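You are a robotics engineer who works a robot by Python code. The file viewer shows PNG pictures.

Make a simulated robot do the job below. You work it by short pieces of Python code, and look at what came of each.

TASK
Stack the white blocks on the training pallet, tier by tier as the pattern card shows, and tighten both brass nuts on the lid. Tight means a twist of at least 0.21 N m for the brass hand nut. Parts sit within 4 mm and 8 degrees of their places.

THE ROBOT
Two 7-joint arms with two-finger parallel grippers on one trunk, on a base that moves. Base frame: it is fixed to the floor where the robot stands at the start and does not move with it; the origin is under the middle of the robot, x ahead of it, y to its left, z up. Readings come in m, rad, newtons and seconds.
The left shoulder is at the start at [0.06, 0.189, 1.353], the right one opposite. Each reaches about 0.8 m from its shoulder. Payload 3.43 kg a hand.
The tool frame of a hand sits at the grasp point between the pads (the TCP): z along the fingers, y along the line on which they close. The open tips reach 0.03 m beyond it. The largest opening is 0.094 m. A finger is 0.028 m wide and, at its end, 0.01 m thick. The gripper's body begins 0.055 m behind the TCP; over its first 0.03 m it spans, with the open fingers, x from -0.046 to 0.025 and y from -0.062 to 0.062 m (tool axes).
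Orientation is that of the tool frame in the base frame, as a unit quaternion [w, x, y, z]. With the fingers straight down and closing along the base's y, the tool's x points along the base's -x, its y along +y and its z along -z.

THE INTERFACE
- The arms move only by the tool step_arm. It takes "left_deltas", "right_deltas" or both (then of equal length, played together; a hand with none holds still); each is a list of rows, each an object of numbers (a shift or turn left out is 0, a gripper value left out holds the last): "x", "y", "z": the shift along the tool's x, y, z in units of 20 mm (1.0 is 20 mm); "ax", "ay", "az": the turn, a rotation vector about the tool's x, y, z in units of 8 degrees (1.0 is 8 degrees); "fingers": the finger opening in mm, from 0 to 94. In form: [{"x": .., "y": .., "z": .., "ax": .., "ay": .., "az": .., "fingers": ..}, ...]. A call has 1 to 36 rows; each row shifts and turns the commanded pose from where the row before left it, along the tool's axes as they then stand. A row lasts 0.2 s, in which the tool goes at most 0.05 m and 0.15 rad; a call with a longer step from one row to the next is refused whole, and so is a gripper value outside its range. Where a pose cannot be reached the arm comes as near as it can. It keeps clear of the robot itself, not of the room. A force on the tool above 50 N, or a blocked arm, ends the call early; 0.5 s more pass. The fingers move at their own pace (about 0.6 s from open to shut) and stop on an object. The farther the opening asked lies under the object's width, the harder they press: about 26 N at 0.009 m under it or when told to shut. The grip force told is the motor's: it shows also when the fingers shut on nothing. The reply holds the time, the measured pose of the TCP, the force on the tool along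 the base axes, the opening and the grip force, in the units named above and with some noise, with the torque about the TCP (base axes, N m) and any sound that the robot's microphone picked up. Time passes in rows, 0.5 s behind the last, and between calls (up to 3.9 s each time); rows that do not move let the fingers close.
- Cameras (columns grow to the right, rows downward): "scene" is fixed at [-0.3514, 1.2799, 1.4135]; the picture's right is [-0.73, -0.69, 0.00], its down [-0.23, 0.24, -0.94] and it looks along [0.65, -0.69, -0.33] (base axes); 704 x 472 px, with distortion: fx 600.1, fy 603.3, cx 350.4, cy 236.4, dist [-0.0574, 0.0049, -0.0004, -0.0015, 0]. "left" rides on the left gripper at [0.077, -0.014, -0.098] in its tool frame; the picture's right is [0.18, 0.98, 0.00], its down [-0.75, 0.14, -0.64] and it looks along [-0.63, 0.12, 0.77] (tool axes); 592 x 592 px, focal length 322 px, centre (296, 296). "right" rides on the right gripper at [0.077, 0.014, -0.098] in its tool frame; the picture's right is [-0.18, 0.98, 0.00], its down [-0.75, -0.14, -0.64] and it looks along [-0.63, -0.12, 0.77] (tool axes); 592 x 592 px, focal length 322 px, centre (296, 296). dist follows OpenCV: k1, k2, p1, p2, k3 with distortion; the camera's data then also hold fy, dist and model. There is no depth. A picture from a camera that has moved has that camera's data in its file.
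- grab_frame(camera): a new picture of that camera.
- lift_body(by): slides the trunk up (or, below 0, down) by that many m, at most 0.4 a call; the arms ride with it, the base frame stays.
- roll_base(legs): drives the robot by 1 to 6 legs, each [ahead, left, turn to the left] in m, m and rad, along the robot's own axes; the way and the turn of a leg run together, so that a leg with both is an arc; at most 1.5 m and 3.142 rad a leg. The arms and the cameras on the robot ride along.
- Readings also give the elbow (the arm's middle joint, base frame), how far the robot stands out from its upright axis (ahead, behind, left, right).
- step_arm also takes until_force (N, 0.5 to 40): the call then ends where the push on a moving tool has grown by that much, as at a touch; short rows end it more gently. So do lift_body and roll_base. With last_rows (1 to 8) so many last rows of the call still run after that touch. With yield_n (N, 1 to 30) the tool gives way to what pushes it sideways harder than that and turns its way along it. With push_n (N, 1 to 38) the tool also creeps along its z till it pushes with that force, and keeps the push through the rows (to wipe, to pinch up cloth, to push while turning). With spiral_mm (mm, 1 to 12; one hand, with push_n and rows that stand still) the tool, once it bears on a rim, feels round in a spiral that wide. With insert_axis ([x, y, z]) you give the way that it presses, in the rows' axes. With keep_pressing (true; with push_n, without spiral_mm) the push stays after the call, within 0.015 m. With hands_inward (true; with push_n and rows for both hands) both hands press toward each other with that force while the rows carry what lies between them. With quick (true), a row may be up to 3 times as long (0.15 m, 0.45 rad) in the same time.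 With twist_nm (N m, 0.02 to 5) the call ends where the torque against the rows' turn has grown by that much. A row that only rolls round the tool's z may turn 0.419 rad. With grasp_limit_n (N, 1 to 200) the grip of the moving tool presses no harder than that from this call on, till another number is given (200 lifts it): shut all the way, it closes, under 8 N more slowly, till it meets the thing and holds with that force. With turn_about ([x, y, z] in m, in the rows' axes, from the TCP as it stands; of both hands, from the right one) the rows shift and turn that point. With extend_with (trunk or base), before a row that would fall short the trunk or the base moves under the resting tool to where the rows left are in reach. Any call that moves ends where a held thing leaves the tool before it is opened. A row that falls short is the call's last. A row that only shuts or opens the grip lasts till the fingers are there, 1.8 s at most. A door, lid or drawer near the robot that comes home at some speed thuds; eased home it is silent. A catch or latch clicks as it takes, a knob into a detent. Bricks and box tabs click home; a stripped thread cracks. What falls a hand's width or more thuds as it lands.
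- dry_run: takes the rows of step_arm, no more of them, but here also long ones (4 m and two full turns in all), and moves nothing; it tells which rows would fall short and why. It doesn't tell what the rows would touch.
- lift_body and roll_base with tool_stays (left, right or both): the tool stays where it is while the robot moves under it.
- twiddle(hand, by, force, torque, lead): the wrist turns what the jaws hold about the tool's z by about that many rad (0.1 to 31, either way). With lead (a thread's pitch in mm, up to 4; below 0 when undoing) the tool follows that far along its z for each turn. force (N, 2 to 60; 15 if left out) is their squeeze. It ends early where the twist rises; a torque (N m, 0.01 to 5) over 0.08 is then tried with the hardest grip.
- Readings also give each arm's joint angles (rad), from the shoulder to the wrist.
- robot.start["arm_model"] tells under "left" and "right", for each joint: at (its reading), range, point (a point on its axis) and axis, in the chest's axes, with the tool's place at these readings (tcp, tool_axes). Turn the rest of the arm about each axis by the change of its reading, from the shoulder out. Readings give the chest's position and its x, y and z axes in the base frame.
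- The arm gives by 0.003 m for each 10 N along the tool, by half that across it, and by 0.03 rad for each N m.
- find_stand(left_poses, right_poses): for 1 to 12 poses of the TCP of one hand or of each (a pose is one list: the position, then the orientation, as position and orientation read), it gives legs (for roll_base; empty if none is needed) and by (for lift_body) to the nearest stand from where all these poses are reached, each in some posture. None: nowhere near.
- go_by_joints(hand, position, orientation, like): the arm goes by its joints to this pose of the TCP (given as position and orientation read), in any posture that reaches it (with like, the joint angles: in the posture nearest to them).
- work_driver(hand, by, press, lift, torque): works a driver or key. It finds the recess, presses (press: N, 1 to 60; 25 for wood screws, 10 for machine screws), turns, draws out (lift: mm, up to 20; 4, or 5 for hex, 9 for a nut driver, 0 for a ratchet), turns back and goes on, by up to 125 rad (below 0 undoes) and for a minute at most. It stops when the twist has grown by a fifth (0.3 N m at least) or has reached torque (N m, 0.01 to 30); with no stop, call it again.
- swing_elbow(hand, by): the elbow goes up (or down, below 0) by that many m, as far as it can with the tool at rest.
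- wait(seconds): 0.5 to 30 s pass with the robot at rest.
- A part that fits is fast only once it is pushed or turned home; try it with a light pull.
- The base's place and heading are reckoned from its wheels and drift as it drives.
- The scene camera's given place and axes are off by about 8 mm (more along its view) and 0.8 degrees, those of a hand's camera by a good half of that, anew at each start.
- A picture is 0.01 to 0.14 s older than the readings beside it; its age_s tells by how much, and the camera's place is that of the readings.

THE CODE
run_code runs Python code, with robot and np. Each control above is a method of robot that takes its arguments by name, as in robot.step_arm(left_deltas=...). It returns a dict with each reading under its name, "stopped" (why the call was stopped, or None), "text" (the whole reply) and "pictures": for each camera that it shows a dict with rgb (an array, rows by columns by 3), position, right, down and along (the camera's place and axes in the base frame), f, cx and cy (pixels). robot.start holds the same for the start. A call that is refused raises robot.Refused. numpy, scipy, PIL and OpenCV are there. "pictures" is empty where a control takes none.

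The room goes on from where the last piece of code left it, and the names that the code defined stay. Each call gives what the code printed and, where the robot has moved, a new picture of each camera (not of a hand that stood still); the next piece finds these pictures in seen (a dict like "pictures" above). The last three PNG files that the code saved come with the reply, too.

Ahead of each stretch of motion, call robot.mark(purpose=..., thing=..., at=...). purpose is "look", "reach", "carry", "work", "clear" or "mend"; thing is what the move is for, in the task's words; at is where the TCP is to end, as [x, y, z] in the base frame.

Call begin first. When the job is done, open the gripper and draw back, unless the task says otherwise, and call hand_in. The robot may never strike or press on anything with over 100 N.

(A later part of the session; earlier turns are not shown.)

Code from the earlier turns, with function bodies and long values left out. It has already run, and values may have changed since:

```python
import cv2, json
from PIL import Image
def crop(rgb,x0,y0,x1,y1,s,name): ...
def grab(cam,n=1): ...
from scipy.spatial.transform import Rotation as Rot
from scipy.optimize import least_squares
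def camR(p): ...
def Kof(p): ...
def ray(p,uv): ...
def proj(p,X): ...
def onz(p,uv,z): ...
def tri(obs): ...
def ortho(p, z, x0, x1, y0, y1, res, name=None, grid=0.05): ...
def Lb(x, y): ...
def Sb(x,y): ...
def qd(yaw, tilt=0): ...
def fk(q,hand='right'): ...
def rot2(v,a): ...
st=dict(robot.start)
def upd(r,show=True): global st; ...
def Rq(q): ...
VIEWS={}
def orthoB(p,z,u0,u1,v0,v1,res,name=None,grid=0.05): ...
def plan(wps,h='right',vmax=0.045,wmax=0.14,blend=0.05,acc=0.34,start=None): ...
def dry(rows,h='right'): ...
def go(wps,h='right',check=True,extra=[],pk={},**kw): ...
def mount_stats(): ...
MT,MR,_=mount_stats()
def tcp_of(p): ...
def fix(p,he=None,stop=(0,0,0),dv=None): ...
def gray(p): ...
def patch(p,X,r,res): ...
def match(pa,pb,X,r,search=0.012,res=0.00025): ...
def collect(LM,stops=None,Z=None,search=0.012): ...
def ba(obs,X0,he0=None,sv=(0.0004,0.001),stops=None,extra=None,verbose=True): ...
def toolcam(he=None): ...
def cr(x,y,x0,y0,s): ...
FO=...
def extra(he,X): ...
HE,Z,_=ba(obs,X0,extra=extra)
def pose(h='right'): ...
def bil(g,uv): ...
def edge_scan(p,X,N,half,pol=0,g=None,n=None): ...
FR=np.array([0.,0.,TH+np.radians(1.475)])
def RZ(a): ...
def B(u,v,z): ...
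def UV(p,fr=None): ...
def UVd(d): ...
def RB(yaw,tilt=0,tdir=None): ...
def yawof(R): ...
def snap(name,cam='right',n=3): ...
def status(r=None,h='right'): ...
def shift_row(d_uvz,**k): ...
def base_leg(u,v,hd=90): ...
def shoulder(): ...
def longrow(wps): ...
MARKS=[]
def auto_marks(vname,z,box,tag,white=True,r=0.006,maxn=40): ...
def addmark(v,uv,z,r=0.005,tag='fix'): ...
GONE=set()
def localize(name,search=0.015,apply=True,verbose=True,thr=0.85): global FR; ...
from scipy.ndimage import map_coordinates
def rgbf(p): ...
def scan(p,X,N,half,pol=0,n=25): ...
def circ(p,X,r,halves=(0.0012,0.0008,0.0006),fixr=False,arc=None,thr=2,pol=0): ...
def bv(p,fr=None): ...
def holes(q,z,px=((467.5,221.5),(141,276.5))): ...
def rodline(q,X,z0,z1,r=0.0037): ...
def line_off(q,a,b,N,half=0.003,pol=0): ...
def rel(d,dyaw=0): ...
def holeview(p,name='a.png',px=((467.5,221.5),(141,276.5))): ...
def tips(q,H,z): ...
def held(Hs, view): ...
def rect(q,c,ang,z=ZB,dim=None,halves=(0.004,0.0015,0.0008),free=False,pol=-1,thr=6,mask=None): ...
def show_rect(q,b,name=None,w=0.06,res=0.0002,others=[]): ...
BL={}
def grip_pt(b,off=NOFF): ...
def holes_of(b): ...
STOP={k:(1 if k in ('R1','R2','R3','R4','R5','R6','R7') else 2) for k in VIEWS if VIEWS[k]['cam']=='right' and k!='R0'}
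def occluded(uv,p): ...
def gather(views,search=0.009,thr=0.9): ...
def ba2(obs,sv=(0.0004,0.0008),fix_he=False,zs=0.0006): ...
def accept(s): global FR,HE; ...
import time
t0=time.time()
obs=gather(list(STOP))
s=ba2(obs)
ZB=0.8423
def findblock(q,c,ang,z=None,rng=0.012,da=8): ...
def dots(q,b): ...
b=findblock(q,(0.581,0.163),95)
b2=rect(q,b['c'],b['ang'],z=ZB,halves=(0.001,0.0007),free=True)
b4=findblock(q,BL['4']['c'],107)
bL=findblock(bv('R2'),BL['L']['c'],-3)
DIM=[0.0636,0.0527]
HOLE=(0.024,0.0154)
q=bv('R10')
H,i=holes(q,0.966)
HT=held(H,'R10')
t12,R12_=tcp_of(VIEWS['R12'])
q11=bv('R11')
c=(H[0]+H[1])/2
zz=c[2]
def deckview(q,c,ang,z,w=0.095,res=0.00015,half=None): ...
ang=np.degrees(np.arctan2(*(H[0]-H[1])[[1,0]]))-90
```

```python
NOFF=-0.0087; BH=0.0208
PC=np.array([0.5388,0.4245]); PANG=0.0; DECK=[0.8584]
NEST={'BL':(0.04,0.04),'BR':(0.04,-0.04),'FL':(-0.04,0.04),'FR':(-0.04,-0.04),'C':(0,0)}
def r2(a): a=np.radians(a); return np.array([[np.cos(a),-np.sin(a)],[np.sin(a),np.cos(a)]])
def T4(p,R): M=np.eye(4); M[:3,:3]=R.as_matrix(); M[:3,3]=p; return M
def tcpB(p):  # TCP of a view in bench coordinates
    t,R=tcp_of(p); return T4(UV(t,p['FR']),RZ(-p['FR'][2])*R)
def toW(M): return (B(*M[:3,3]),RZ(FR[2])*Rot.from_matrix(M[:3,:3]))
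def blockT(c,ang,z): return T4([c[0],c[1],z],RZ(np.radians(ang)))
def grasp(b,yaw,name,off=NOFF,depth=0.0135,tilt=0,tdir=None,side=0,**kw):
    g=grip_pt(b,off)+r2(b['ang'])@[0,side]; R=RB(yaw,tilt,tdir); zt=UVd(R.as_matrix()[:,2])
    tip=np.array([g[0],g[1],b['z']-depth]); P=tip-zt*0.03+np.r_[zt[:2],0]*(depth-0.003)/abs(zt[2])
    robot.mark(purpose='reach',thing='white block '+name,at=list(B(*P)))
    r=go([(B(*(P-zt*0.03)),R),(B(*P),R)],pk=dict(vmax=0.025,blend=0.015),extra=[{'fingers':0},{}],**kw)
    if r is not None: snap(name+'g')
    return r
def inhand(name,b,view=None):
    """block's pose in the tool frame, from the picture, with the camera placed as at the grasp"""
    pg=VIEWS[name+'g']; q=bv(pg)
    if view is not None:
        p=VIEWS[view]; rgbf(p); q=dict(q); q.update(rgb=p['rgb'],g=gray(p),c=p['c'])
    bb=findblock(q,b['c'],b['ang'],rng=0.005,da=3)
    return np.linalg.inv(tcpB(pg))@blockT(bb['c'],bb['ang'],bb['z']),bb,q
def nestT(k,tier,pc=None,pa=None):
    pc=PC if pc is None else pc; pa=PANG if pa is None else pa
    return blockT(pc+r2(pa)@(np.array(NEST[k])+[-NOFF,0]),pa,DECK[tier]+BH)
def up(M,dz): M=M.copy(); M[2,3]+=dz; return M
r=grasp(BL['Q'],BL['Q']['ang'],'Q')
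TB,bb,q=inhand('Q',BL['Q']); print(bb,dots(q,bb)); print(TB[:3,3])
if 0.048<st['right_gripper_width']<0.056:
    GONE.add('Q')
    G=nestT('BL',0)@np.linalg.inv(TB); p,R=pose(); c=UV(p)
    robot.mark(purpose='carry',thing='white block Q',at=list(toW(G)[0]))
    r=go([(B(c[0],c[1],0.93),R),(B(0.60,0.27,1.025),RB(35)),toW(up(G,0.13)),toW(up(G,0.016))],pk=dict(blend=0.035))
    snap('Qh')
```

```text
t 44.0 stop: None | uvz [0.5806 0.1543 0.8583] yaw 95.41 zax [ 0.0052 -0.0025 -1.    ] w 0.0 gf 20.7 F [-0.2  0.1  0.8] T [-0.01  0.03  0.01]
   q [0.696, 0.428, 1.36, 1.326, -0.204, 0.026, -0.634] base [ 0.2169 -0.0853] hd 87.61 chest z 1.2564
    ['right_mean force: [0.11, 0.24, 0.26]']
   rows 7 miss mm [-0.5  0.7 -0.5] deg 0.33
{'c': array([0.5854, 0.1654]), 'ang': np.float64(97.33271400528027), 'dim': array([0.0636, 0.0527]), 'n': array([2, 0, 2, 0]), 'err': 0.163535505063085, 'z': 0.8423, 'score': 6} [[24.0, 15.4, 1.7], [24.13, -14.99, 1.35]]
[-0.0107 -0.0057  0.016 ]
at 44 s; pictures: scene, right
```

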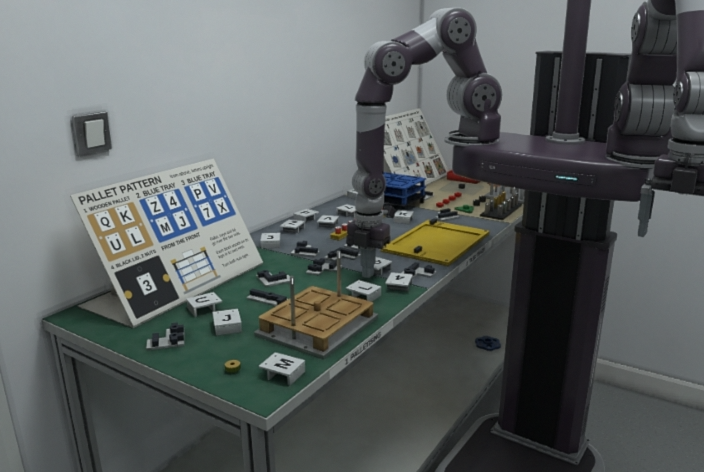

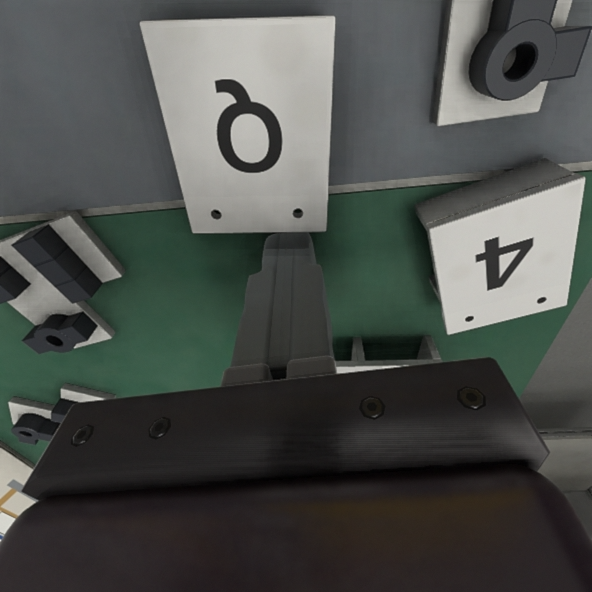

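```python
print(r['text'])
q=bv('Qg'); c=onz(q,(250,140),ZB); print(c)
b=findblock(q,c,90,rng=0.012,da=14); print(b,dots(q,b)); print(rect(q,b['c'],b['ang'],z=ZB,halves=(0.0015,0.0007),free=True))
b4=findblock(q,BL['4']['c'],107); print(b4)
show_rect(q,b,'a.png',w=0.12,res=0.0003,others=[b4,BL['Q']]);
crop(q['rgb'],130,130,480,400,4,'b.png')
rows,poses=plan([(B(0.58,0.154,0.889),RB(95)),(B(0.58,0.154,0.859),RB(95))],vmax=0.025,blend=0.015,start=(B(0.584,0.15,0.9257),RB(95))); print([round(x['z']*20,1) for x in rows])
```

```text
time_s: 44.0
left_position: [-0.1324, 0.2496, 1.1107]
left_orientation: [0.001, 0.761, -0.649, 0.001]
left_wrist_force: [0.1, 0.0, 0.7]
left_mean force: [0.16, -0.06, 0.05]
left_ft_torque: [0.0, 0.02, 0.0]
left_gripper_width: 0.0937
left_gripper_force: 0.0
left_joint angles: [0.415, 0.251, 0.232, 2.154, -0.002, 0.504, -0.415]
left_elbow: [-0.0457, 0.1126, 1.5357]
right_position: [0.5373, 0.2714, 0.8595]
right_orientation: [-0.001, 0.804, -0.594, 0.003]
right_wrist_force: [-0.2, 0.1, 0.8]
right_mean force: [0.11, 0.24, 0.26]
right_ft_torque: [-0.02, 0.03, 0.01]
right_gripper_width: 0.0
right_gripper_force: 20.7
right_joint angles: [0.696, 0.428, 1.36, 1.326, -0.204, 0.026, -0.634]
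right_elbow: [0.515, 0.2343, 1.337]
right joints allow a turn about the tool's z of: [6.283, -4.887]
trunk travel left (down, up): [-0.826, 0.164]
robot x, y, heading: [0.2288, -0.0367, 1.732]
stands out: [0.393, 0.247, 0.374, 0.412]
chest position: [0.2279, -0.0362, 1.2564]
chest axes: [[-0.156, 0.9878, -0.001], [-0.9878, -0.156, 0.0002], [0.0, 0.001, 1.0]]
[0.5888 0.0987 0.8423]
{'c': array([0.5892, 0.1003]), 'ang': np.float64(85.6112197029219), 'dim': array([0.0636, 0.0527]), 'n': array([22, 22, 22, 22]), 'err': 0.04241054910104415, 'z': 0.8423, 'score': 88} [[24.05, 15.38, 1.9], [24.06, -15.58, 1.9]]
{'c': array([0.5892, 0.1003]), 'ang': np.float64(85.61148232971922), 'dim': array([0.0636, 0.0526]), 'n': array([22, 22, 22, 22]), 'err': 0.030569358177851325, 'z': 0.8423}
{'c': array([0.4912, 0.1593]), 'ang': np.float64(107.19920570089246), 'dim': array([0.0636, 0.0527]), 'n': array([22, 22, 22, 22]), 'err': 0.05014424229262457, 'z': 0.8423, 'score': 88}
[7.4, 14.8, 21.9, 15.0, 7.5]
at 44 s; pictures: a.png, b.png
```

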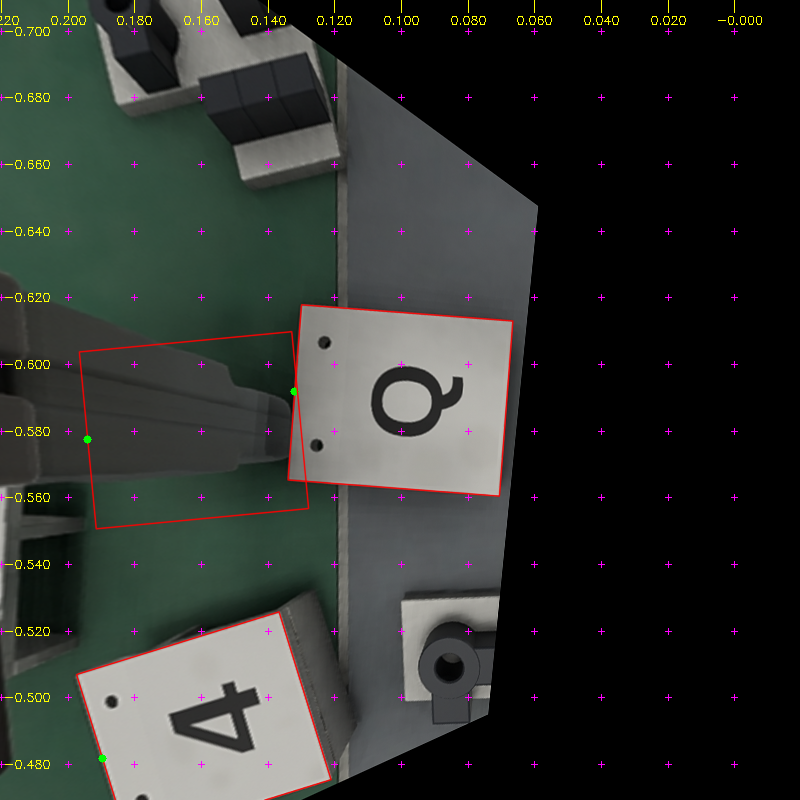

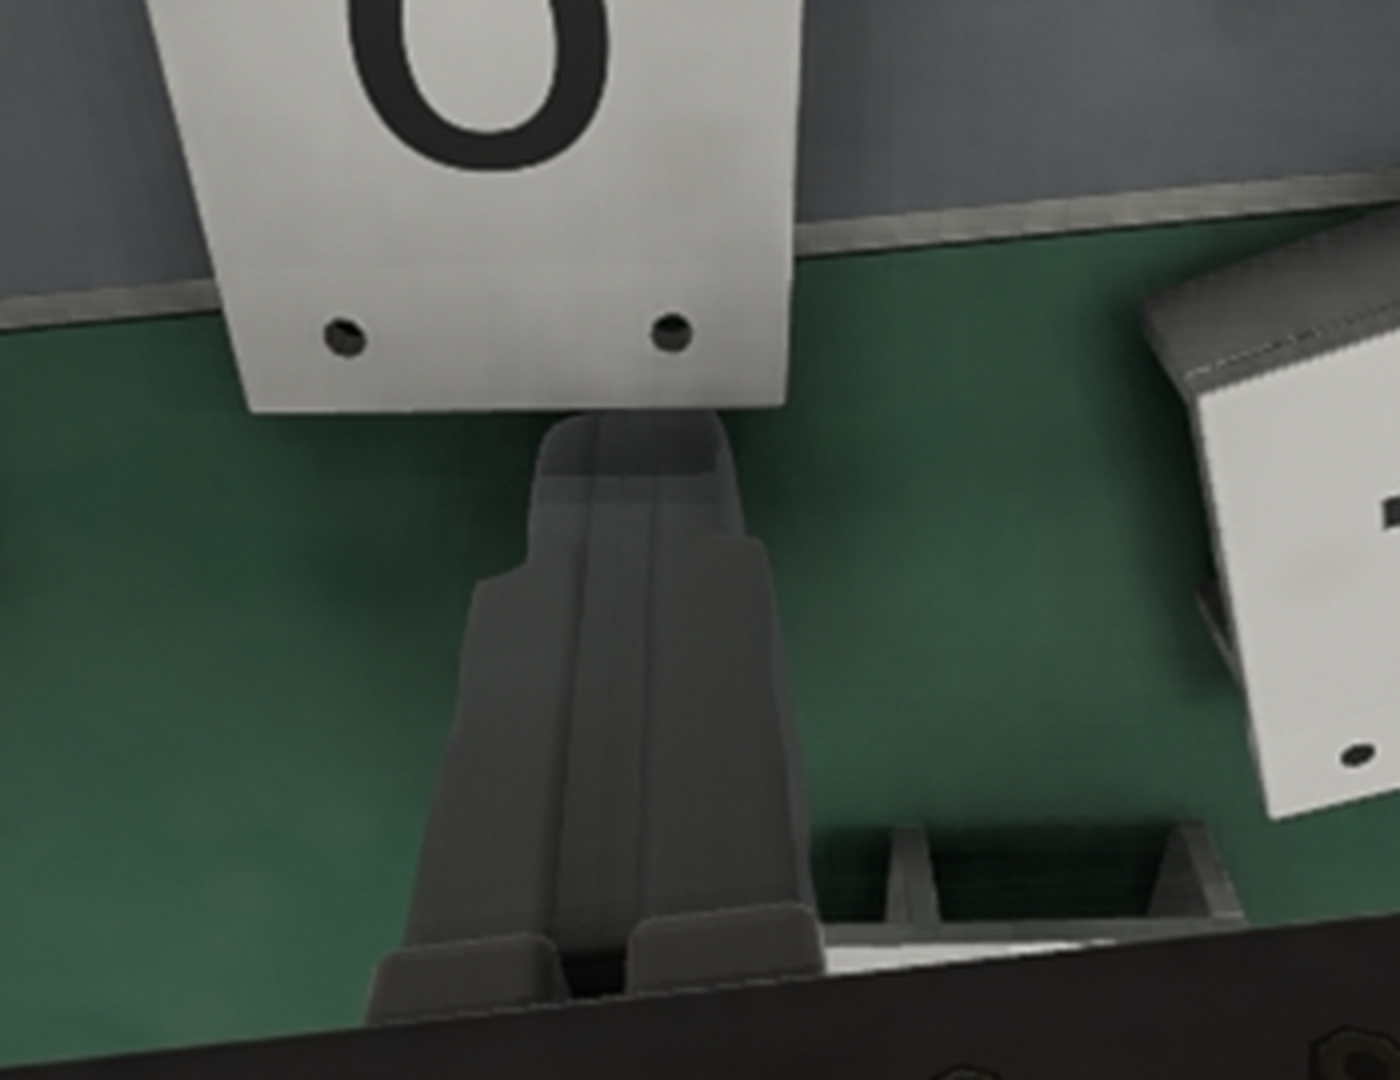

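```python
BL['Q']=b; BL['4']=b4
g=grip_pt(b,0.004); c=UV(pose()[0])
robot.mark(purpose='mend',thing='white block Q',at=list(B(g[0],g[1],0.858)))
g0=grip_pt(b,0.056)
r=go([(B(g0[0],g0[1],0.860),RB(b['ang']),70),(B(g[0],g[1],0.858),RB(b['ang']),70)],pk=dict(vmax=0.02,wmax=0.06,blend=0.004))
snap('Q2'); q=bv('Q2'); b=findblock(q,b['c'],b['ang'],rng=0.005,da=3); print(b, g)
```

```text
t 46.1 stop: None | uvz [0.589  0.1033 0.8589] yaw 85.27 zax [-0.0027  0.0004 -1.    ] w 0.0701 gf 0.0 F [-0.1 -0.3  0.4] T [ 0.01  0.01 -0.01]
   q [0.883, 0.342, 1.466, 1.354, -0.145, -0.017, -0.703] base [ 0.2169 -0.0852] hd 87.61 chest z 1.2564
   rows 8 miss mm [-0.5 -1.   0.9] deg 0.38
{'c': array([0.5894, 0.0998]), 'ang': np.float64(85.51622291324077), 'dim': array([0.0636, 0.0527]), 'n': array([22, 20, 22, 22]), 'err': 0.05053074958642827, 'z': 0.8423, 'score': 87} [0.5896 0.1043]
at 46 s; pictures: scene, right
```

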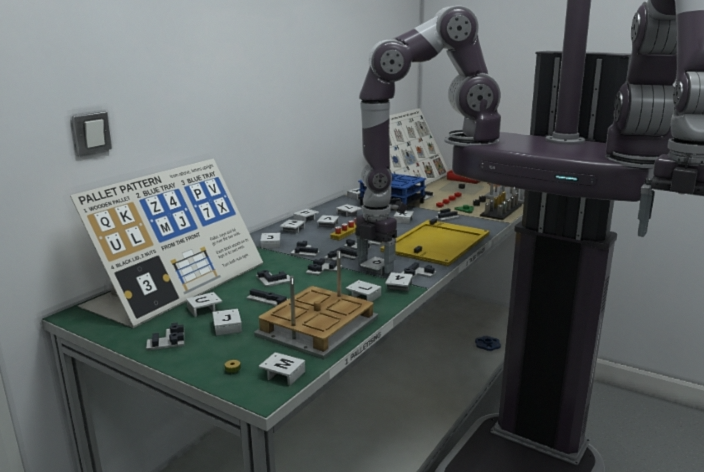

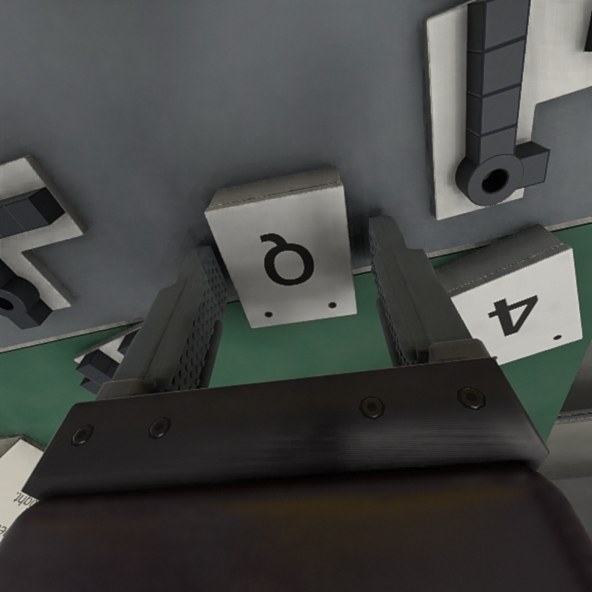

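```python
r=upd(robot.step_arm(right_deltas=[{'fingers':45},{}],grasp_limit_n=9))
snap('Qg'); TB,bb,q=inhand('Q',b); print(bb,dots(q,bb)); print(TB[:3,3])
```

```text
t 47.8 stop: None | uvz [0.5898 0.1024 0.8591] yaw 85.22 zax [ 0.0004  0.002  -1.    ] w 0.0526 gf 7.4 F [0.2 0.6 2. ] T [0.02 0.02 0.03]
   q [0.885, 0.323, 1.497, 1.33, -0.136, -0.009, -0.714] base [ 0.2169 -0.0853] hd 87.61 chest z 1.2564
    ['right_mean force: [0.11, 0.15, 0.11]']
{'c': array([0.5896, 0.0991]), 'ang': np.float64(85.12223878623291), 'dim': array([0.0636, 0.0527]), 'n': array([22, 11, 22, 20]), 'err': 0.12486789502491649, 'z': 0.8423, 'score': 79} [[24.17, 15.5, 1.84], [24.22, -15.58, 1.82]]
[ 0.0033 -0.0001  0.0168]
at 48 s; pictures: scene, right
```

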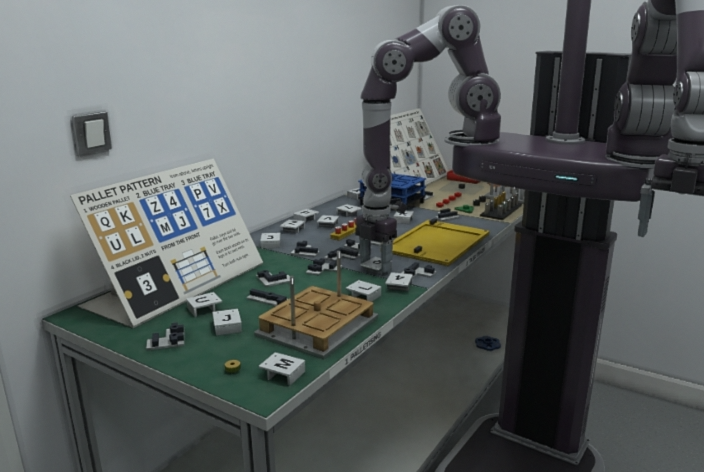

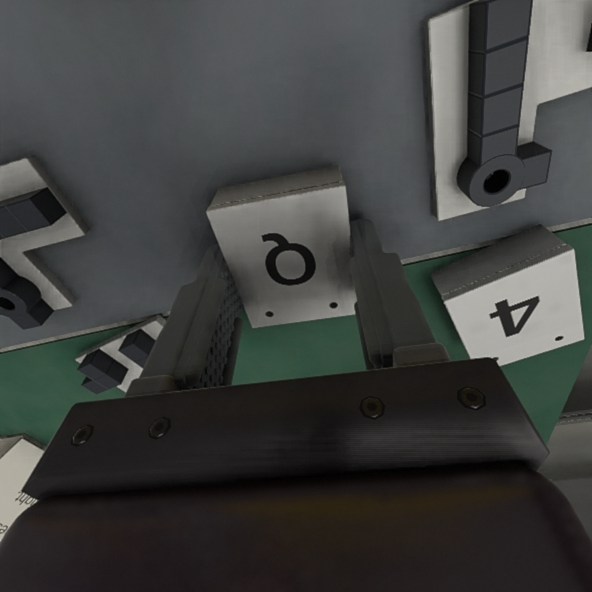

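```python
GONE.add('Q')
G=nestT('BL',0)@np.linalg.inv(TB); p,R=pose(); c=UV(p)
robot.mark(purpose='carry',thing='white block Q',at=list(toW(G)[0]))
r=go([(B(c[0],c[1]+0.01,0.93),R),(B(0.60,0.25,1.025),RB(40)),toW(up(G,0.13)),toW(up(G,0.016))],pk=dict(blend=0.035,vmax=0.04))
snap('Qh')
TB2,bb,_=inhand('Q',b,'Qh'); print(bb,TB2[:3,3])
def deck_edges():
    X=[];N=[]
    for s in (1,-1):
        for t in np.linspace(-0.083,0.083,42): X.append([s*0.082,t]);N.append([s,0])
        for t in np.linspace(-0.073,0.073,38): X.append([t,s*0.092]);N.append([0,s])
    return np.array(X),np.array(N,float)
def draw_deck(q,pc,pa,z,blocks=[],name='a.png',w=0.11,res=0.0002):
    im=deckview(q,pc,pa,z,w=w,res=res)
    def pl(P,col,closed=True):
        P=np.array(P,float)
        if P.shape[1]==3:  # lifted points, drawn where the camera sees them
            P=(onz(q,proj(q,P),z)[:,:2]-pc)@r2(pa)
        cv2.polylines(im,[np.int32(np.c_[(w-P[:,1])/res,(w-P[:,0])/res]*16)],closed,col,1,cv2.LINE_AA,4)
    pl([(0.082,0.092),(0.082,-0.092),(-0.082,-0.092),(-0.082,0.092)],(255,0,0))
    for k in ['BL','BR','FL','FR']:
        n=np.array(NEST[k]); pl([n+(0.0246,0.0277),n+(0.0246,-0.0277),n+(-0.0246,-0.0277),n+(-0.0246,0.0277)],(0,255,0))
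    a=np.linspace(0,6.283,30)
    for s in (1,-1): pl(np.c_[0.0046*np.cos(a),s*0.08+0.0046*np.sin(a)],(255,0,0))
    if name: Image.fromarray(im).save(name)
    return im
draw_deck(bv('Qh'),PC,PANG,DECK[0]);
```

```text
t 51.9 stop: None | uvz [0.5896 0.4647 0.9099] yaw 0.24 zax [ 0.003  -0.0013 -1.    ] w 0.0526 gf 7.4 F [ 0.3  0.1 -0.5] T [-0.01 -0.02 -0.01]
   q [0.304, 1.25, 0.316, 0.759, -0.003, 0.813, 1.216] base [ 0.2169 -0.0853] hd 87.61 chest z 1.2596
   rows 18 miss mm [-1.2  0.1 -2.1] deg 0.17
{'c': array([0.5896, 0.0991]), 'ang': np.float64(85.24925958063416), 'dim': array([0.0636, 0.0527]), 'n': array([22, 10, 22, 22]), 'err': 0.0995743488955102, 'z': 0.8423, 'score': 78} [ 0.0033 -0.0001  0.0168]
at 52 s; pictures: scene, right, a.png
```

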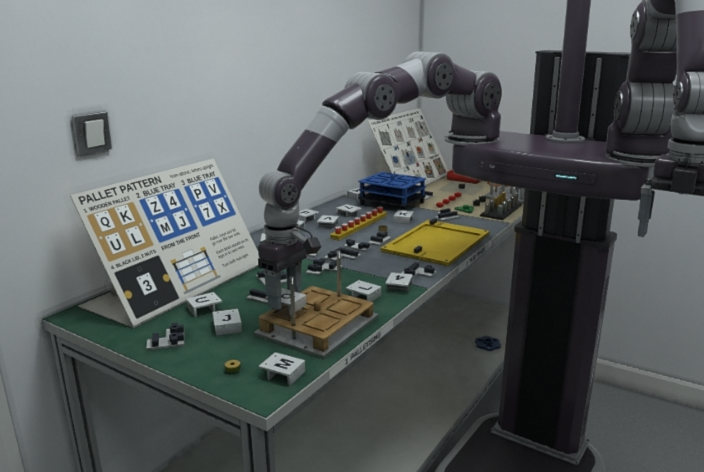

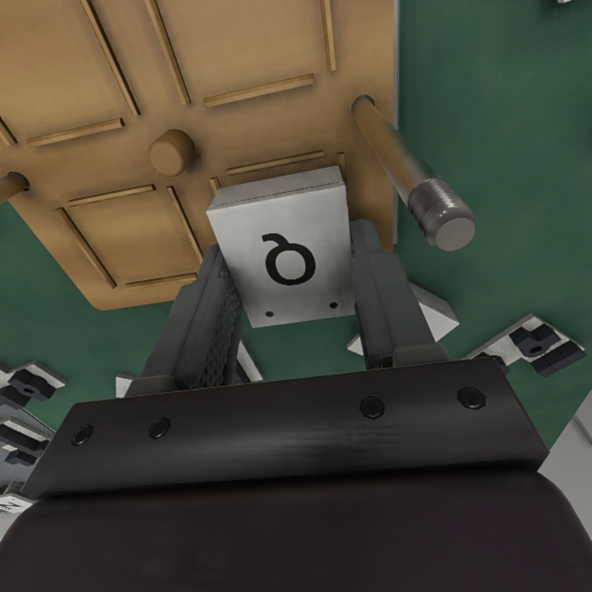

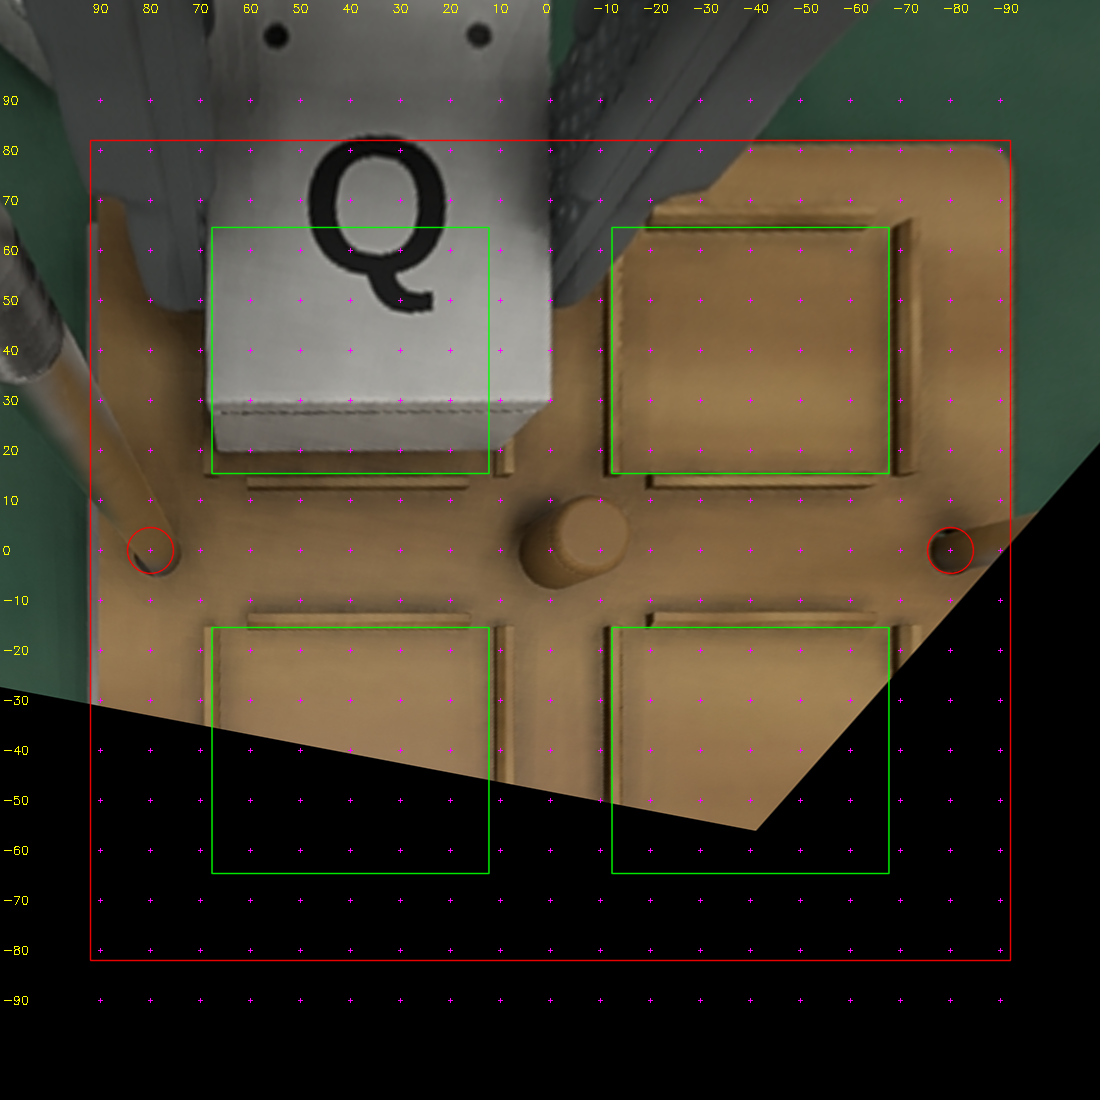

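```python
DX,DN=deck_edges()
def fitdeck(q,pc,pa,z,halves=(0.003,0.0015,0.0008),zs=0.001,thr=3,col=None):
    x=np.array([pc[0],pc[1],pa,z],float)
    for h in halves:
        Rm=r2(x[2]); X=np.c_[DX@Rm.T+x[:2],np.full(len(DX),x[3])]; N=np.c_[DN@Rm.T,np.zeros(len(DX))]
        o,s=scan(q,X,N,h); uv=proj(q,X+N*(o[:,None]-0.0015)); k=(s>thr)&np.array([not occluded(u,q) for u in uv])
        ui=np.clip(uv.round().astype(int),0,591); cc=q['rgb'][ui[:,1],ui[:,0]].astype(float)
        if col=='wood': k&=(cc[:,0]>cc[:,2]*1.35)
        if col=='blue': k&=(cc[:,2]>cc[:,0]*1.5)
        if col=='black': k&=(cc.max(1)<60)
        d=X-np.r_[x[:2],x[3]]; v=X-q['position']
        J=np.c_[N[:,:2],(d[:,0]*N[:,1]-d[:,1]*N[:,0])/0.08,(v[:,:2]*N[:,:2]).sum(1)/-v[:,2]]
        pz=(x[3]-z)*1000
        f=least_squares(lambda y:np.r_[J[k]@y-o[k]*1000,y[:3]*0.03,(y[3]+pz)*0.0005/zs],np.zeros(4),loss='cauchy',f_scale=max(0.2,h*200))
        y=f.x/1000; x+=[y[0],y[1],np.degrees(y[2]/0.08),y[3]]
    good=np.zeros(len(DX),bool); good[np.where(k)[0]]=abs(f.fun[:k.sum()])<0.4
    n={nm:int((good&(DN@d>0.5)).sum()) for nm,d in [('back',(1,0)),('front',(-1,0)),('left',(0,1)),('right',(0,-1))]}
    return x[:2],x[2],x[3],n
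q=bv('R10'); print(fitdeck(q,(H[0]+H[1])[:2]/2,ang,H[0][2],col='wood'),(H[0]+H[1])/2,ang)
q=bv('Qh'); fd=fitdeck(q,PC,PANG,DECK[0],col='wood'); print(fd)
print(circ(q,[0.5388,0.5045,0.961],0.00305,halves=(0.002,0.001,0.0005)))
draw_deck(q,fd[0],fd[1],fd[2]);
```

```text
(array([0.5377, 0.4244]), np.float64(0.13644708089322774), np.float64(0.9672486541114604), {'back': 10, 'front': 18, 'left': 35, 'right': 37}) [0.5386 0.4244 0.9671] 0.20107170406238595
(array([0.5376, 0.4245]), np.float64(0.1540539005927568), np.float64(0.8588429391229327), {'back': 11, 'front': 0, 'left': 2, 'right': 17})
(array([0.5381, 0.5022, 0.961 ]), np.float64(0.00295166463466577), 0.014987213637199098, 60)
at 52 s; pictures: a.png
```

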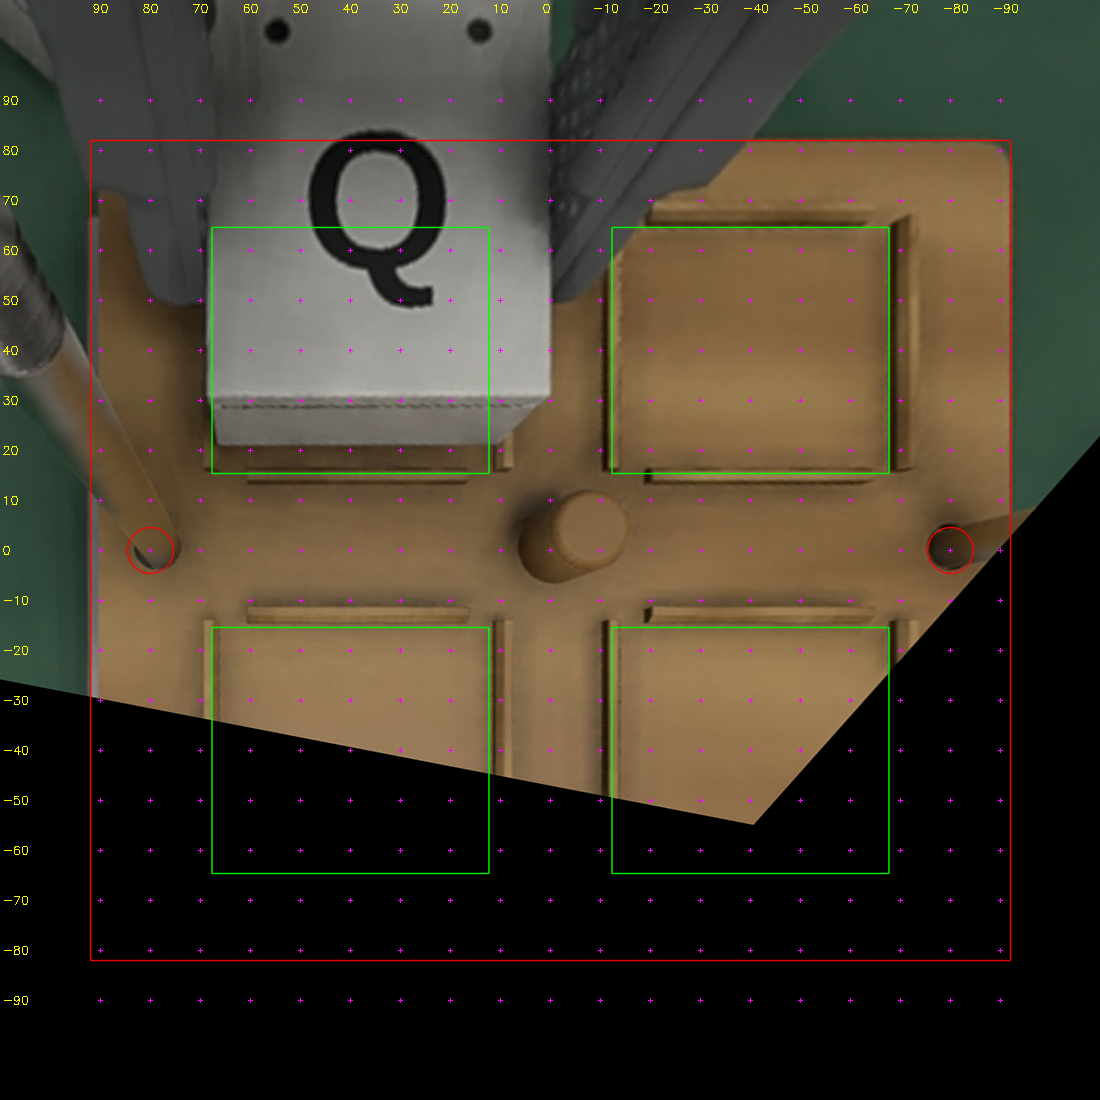

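```python
def scanw(p,X,N,half,wv,n=31):
    t=np.linspace(-half,half,n); W=X[:,None,:]+t[None,:,None]*N[:,None,:]
    uv=proj(p,W.reshape(-1,3)).reshape(len(X),n,2)
    I=np.stack([map_coordinates(c,[uv[...,1],uv[...,0]],order=3,mode='nearest',prefilter=False) for c in rgbf(p)],-1)@np.array(wv,float)
    px=np.linalg.norm(uv[:,-1]-uv[:,0],axis=1)/(n-1)
    d=-np.gradient(I,axis=1)/px[:,None]
    i0=d.argmax(1); i=np.clip(i0,1,n-2); k=np.arange(len(X)); a,b,c=d[k,i-1],d[k,i],d[k,i+1]
    o=t[i]+np.clip(0.5*(a-c)/(a-2*b+c-1e-9),-1,1)*(t[1]-t[0])
    return o,b*((uv.min((1,2))>1)&(uv.max((1,2))<590)&(i0==i))
DX[:,0]=np.where(abs(DN[:,0])>0.5,DN[:,0]*0.0817,DX[:,0])
WV={'wood':(1,0,-1),'blue':(-1,0,1),'black':(-.33,-.33,-.33)}
def fitdeck(q,pc,pa,z,col,halves=(0.0035,0.0015,0.0009),zs=0.001,thr=2.5):
    x=np.array([pc[0],pc[1],pa,z],float)
    for h in halves:
        Rm=r2(x[2]); X=np.c_[DX@Rm.T+x[:2],np.full(len(DX),x[3])]; N=np.c_[DN@Rm.T,np.zeros(len(DX))]
        o,s=scanw(q,X,N,h,WV[col]); uv=proj(q,X+N*(o[:,None]-0.0015)); k=(s>thr)&np.array([not occluded(u,q) for u in uv])
        d=X-np.r_[x[:2],x[3]]; v=X-q['position']
        J=np.c_[N[:,:2],(d[:,0]*N[:,1]-d[:,1]*N[:,0])/0.08,(v[:,:2]*N[:,:2]).sum(1)/-v[:,2]]
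        pz=(x[3]-z)*1000
        f=least_squares(lambda y:np.r_[J[k]@y-o[k]*1000,y[:3]*0.03,(y[3]+pz)*0.0005/zs],np.zeros(4),loss='cauchy',f_scale=max(0.2,h*200))
        y=f.x/1000; x+=[y[0],y[1],np.degrees(y[2]/0.08),y[3]]
    good=np.zeros(len(DX),bool); good[np.where(k)[0]]=abs(f.fun[:k.sum()])<0.4
    n={nm:int((good&(DN@d>0.5)).sum()) for nm,d in [('back',(1,0)),('front',(-1,0)),('left',(0,1)),('right',(0,-1))]}
    return x[:2],x[2],x[3],n
print(fitdeck(bv('R10'),(H[0]+H[1])[:2]/2,ang,H[0][2],'wood'),(H[0]+H[1])/2,ang)
q=bv('Qh'); fd=fitdeck(q,PC,PANG,DECK[0],'wood'); print(fd)
draw_deck(q,fd[0],fd[1],fd[2]);
Bn=tcpB(VIEWS['Qh'])@TB2; print('block now',Bn[:3,3],'target',nestT('BL',0,fd[0],fd[1])[:3,3])
```

```text
(array([0.5385, 0.4244]), np.float64(0.13778447075459138), np.float64(0.9672616233415604), {'back': 13, 'front': 31, 'left': 37, 'right': 38}) [0.5386 0.4244 0.9671] 0.20107170406238595
(array([0.539 , 0.4231]), np.float64(0.06490252462987468), np.float64(0.8575846795557261), {'back': 11, 'front': 0, 'left': 20, 'right': 17})
block now [0.5864 0.4645 0.8931] target [0.5877 0.4632 0.8792]
at 52 s; pictures: a.png
```

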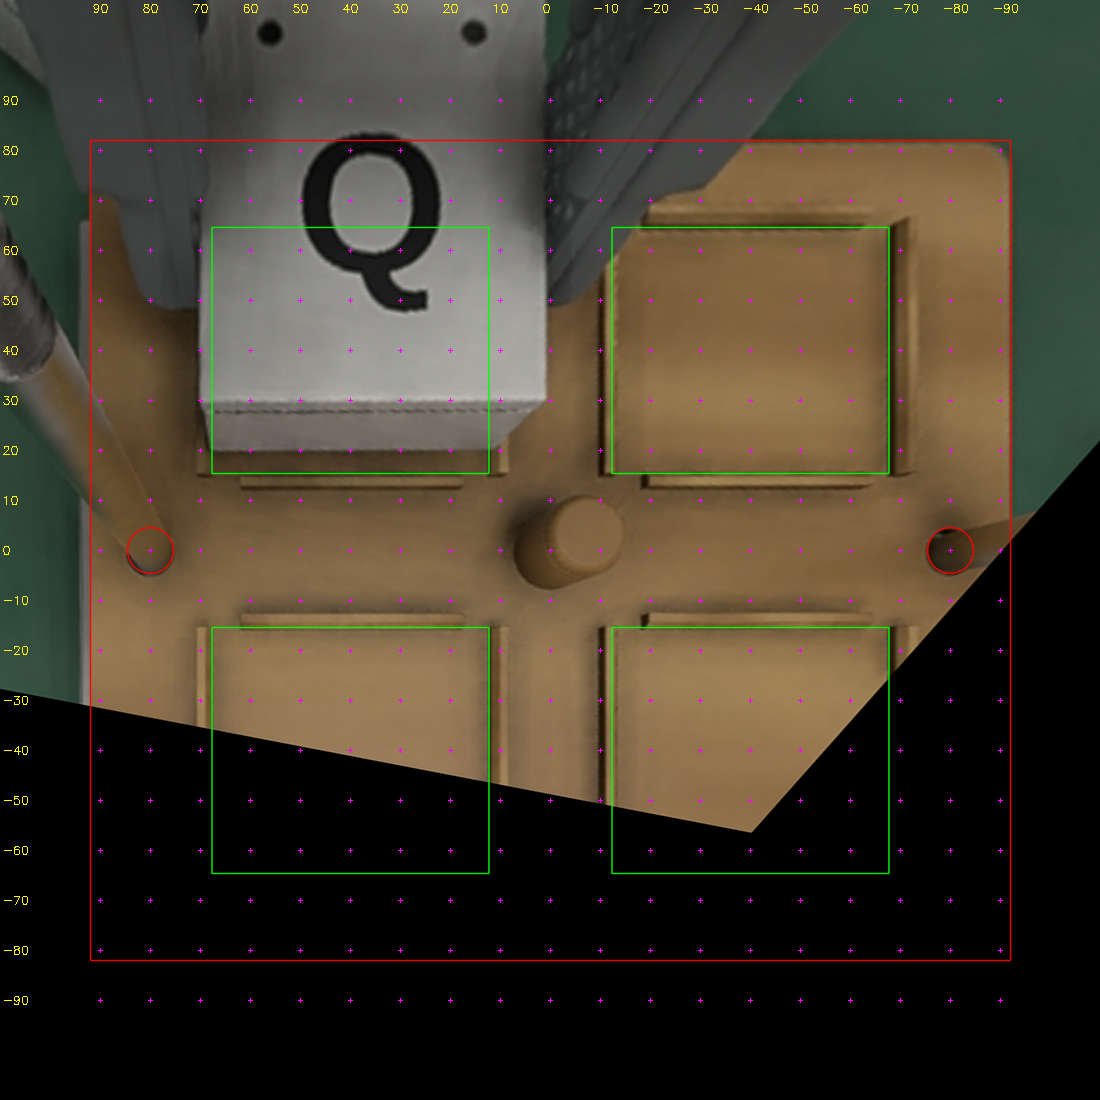

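```python
q=bv('Q1'); 
crop(VIEWS['R12']['rgb'],0,200,110,340,8,'a.png')
q12=bv('R12'); Lb_=findblock(bv('Q1'),BL['L']['c'],-2.6); print(Lb_)
def setdown(name,G,over=0.003,f=4):
    r=go([toW(up(G,0.007)),toW(up(G,-over))],pk=dict(vmax=0.005,acc=0.5,blend=0.002),until_force=f,extra=[{}])
    snap(name+'d'); print('   z above goal mm %.1f'%((UV(pose()[0])[2]-G[2,3])*1000)); return r
DECK[0]=fd[2]
G=nestT('BL',0,fd[0],fd[1])@np.linalg.inv(TB2)
r=setdown('Q',G)
TB3,bb,_=inhand('Q',b,'Qd'); print(bb,TB3[:3,3])
q=bv('Qd'); fd2=fitdeck(q,fd[0],fd[1],fd[2],'wood'); print(fd2); print('block',(tcpB(VIEWS['Qd'])@TB3)[:3,3],'target',nestT('BL',0,fd2[0],fd2[1])[:3,3])
crop(q['rgb'],170,140,400,340,5,'b.png')
```

```text
{'c': array([0.5371, 0.2454]), 'ang': np.float64(-2.491768146912728), 'dim': array([0.0636, 0.0527]), 'n': array([22, 17,  0, 12]), 'err': 0.08741095411673744, 'z': 0.8423, 'score': 62}
t 53.4 stop: stopped in row 5 (right hand): the force on the tool changed by as much as was asked; the commanded pose now lies on the row's line, as far along as the tool got | uvz [0.5911 0.4626 0.8985] yaw 0.26 zax [ 0.0037 -0.0006 -1.    ] w 0.0526 gf 7.6 F [ 0.2  0.2 -0.5] T [-0.01 -0.03  0.  ]
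   q [0.307, 1.279, 0.314, 0.744, -0.003, 0.801, 1.213] base [ 0.2169 -0.0853] hd 87.61 chest z 1.2596
    ["stopped in row 5 (right hand): the force on the tool changed by as much as was asked; the commanded pose now lies on the row's line, as far along as the tool got"]
   rows 6 miss mm [ 0.1 -0.8  6.4] deg 0.25
   z above goal mm 3.4
{'c': array([0.5897, 0.0992]), 'ang': np.float64(85.21994729726325), 'dim': array([0.0636, 0.0527]), 'n': array([22, 11, 22, 21]), 'err': 0.08257692908915394, 'z': 0.8423, 'score': 79} [ 0.0032 -0.0002  0.0168]
(array([0.5392, 0.4227]), np.float64(-0.015119351564061443), np.float64(0.8585617033424469), {'back': 11, 'front': 0, 'left': 19, 'right': 15})
block [0.5879 0.4623 0.8817] target [0.5879 0.4627 0.8784]
at 53 s; pictures: scene, right, a.png, b.png
```

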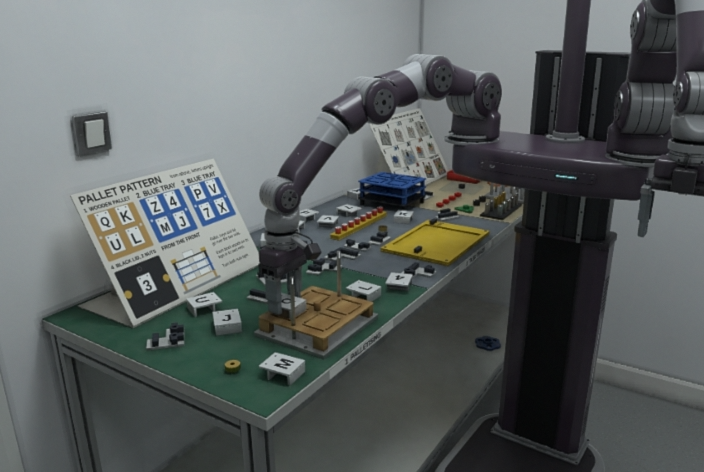

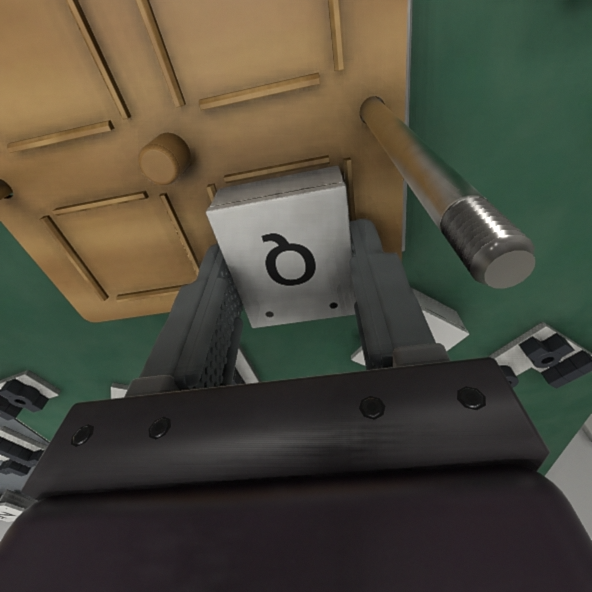

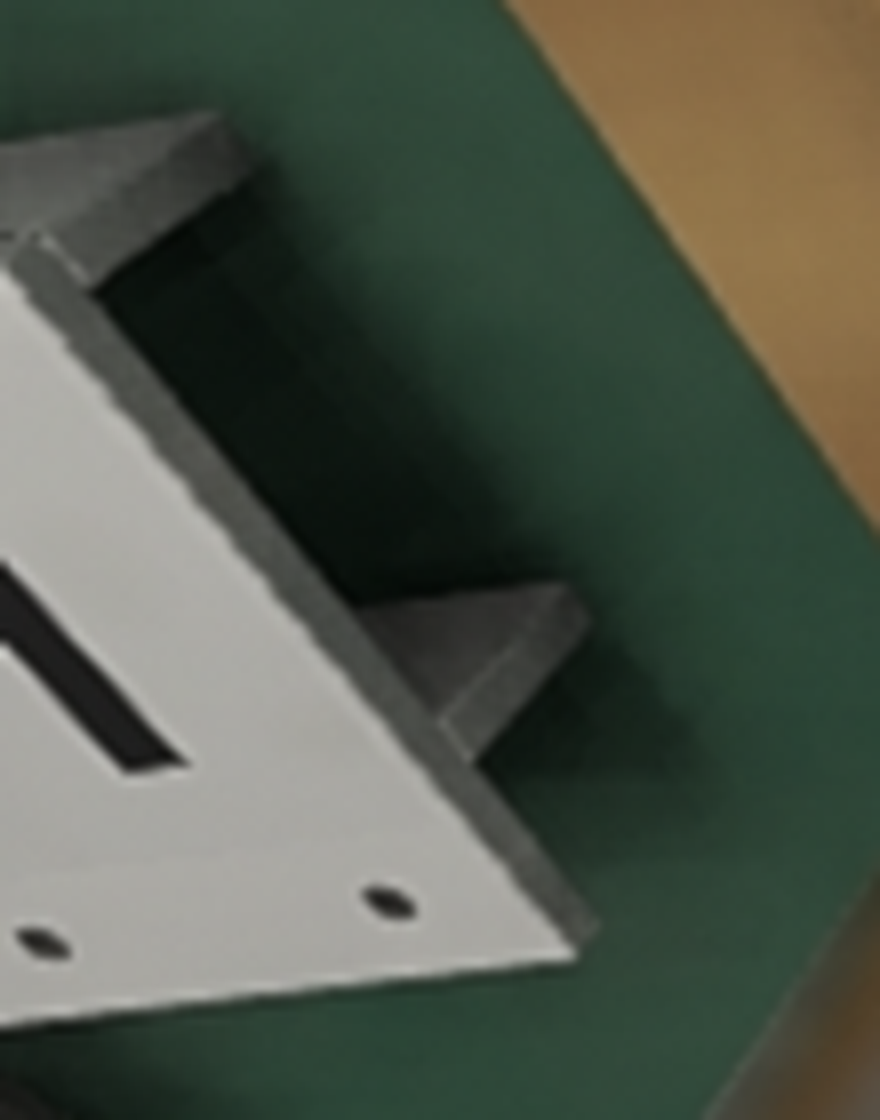

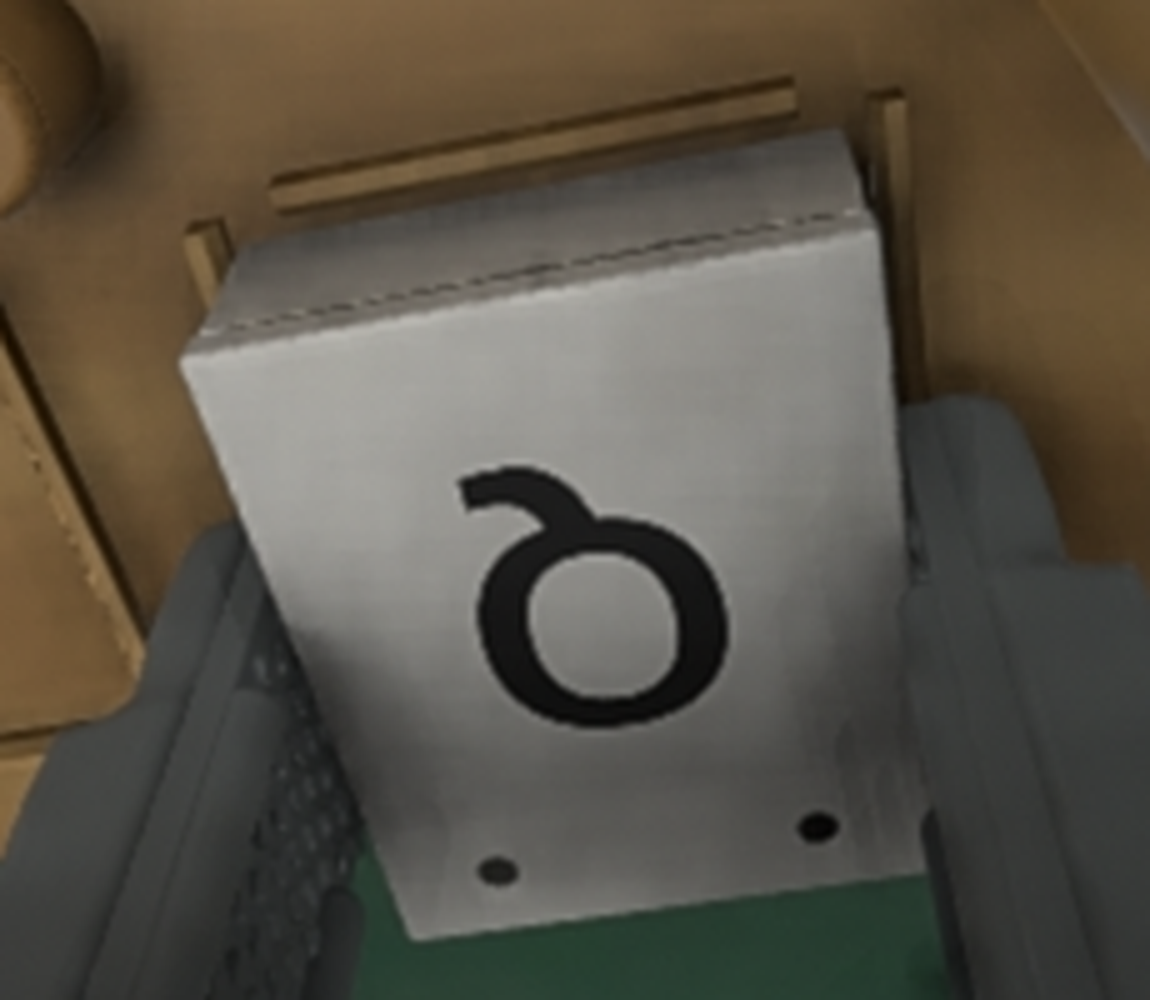

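```python
# block frame camera for the held block
def camin(q,M):
    Mi=np.linalg.inv(M); o=dict(q); o['position']=Mi[:3,:3]@q['position']+Mi[:3,3]
    for k in ['right','down','along']: o[k]=Mi[:3,:3]@q[k]
    return o
def onplane(q,uv,ax,val):
    v=ray(q,uv); t=(val-q['position'][ax])/v[:,ax]; return q['position']+v*t[:,None]
qb=camin(bv('Qd'),tcpB(VIEWS['Qd'])@TB3)
pts=[cr(x,y,170,140,5) for x,y in [(181,357),(878,228),(238,247),(838,127)]]
print(onplane(qb,pts,0,-0.0318)*1000); print(onplane(qb,pts[2:3],1,-0.02635)*1000)
q12=bv('R12'); 
# L in R12: top corner, dots
d=[onz(q12,cr(x,y,0,200,8),ZB) for x,y in [(390,902),(43,943),(579,959)]]; print(d, np.linalg.norm(d[0]-d[1]))
a=np.degrees(np.arctan2(*(d[0]-d[1])[[1,0]]))-90; c=(d[0]+d[1])[:2]/2-r2(a)@[0.024,0]; print(a,c)
ql=camin(q12,blockT(c,a,ZB))
print(onplane(ql,[cr(x,y,0,200,8) for x,y in [(579,959),(598,926),(594,620),(563,583),(476,762),(441,722),(256,165),(217,113),(93,288),(40,232)]],1,0.02635)*1000)
for v in ['Qg','Q2']:
    qq=bv(v); print(v,onplane(camin(qq,blockT(BL['4']['c'],BL['4']['ang'],ZB)),[(543,225),(573,248)] if v=='Qg' else [(540,225),(571,247)],1,0.02635)*1000)
```

```text
[[-31.8    -26.1855  -0.195 ]
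 [-31.8     26.5043  -0.1169]
 [-31.8    -26.051  -21.6654]
 [-31.8     25.6847 -22.5114]]
[[-31.4914 -26.35   -22.5764]]
[array([0.5624, 0.2598, 0.8423]), array([0.5609, 0.2287, 0.8423]), array([0.571 , 0.2706, 0.8423])] 0.031105910154710415
-2.6952732250800153 [0.5377 0.2454]
[[ 32.3664  26.35    -0.4147]
 [ 31.8811  26.35    -3.8125]
 [ 14.2553  26.35   -22.5231]
 [ 10.2052  26.35   -22.237 ]
 [ 14.897   26.35    -4.7199]
 [ 10.6955  26.35    -4.5588]
 [-27.5936  26.35   -22.6091]
 [-31.7438  26.35   -22.5904]
 [-27.3064  26.35    -5.0062]
 [-31.827   26.35    -4.5624]]
Qg [[-31.3655  26.35   -22.0071]
 [-32.2145  26.35    -0.725 ]]
Q2 [[-30.0811  26.35   -23.0816]
 [-32.0892  26.35    -0.7091]]
at 53 s; pictures: none, as the robot has not moved
```

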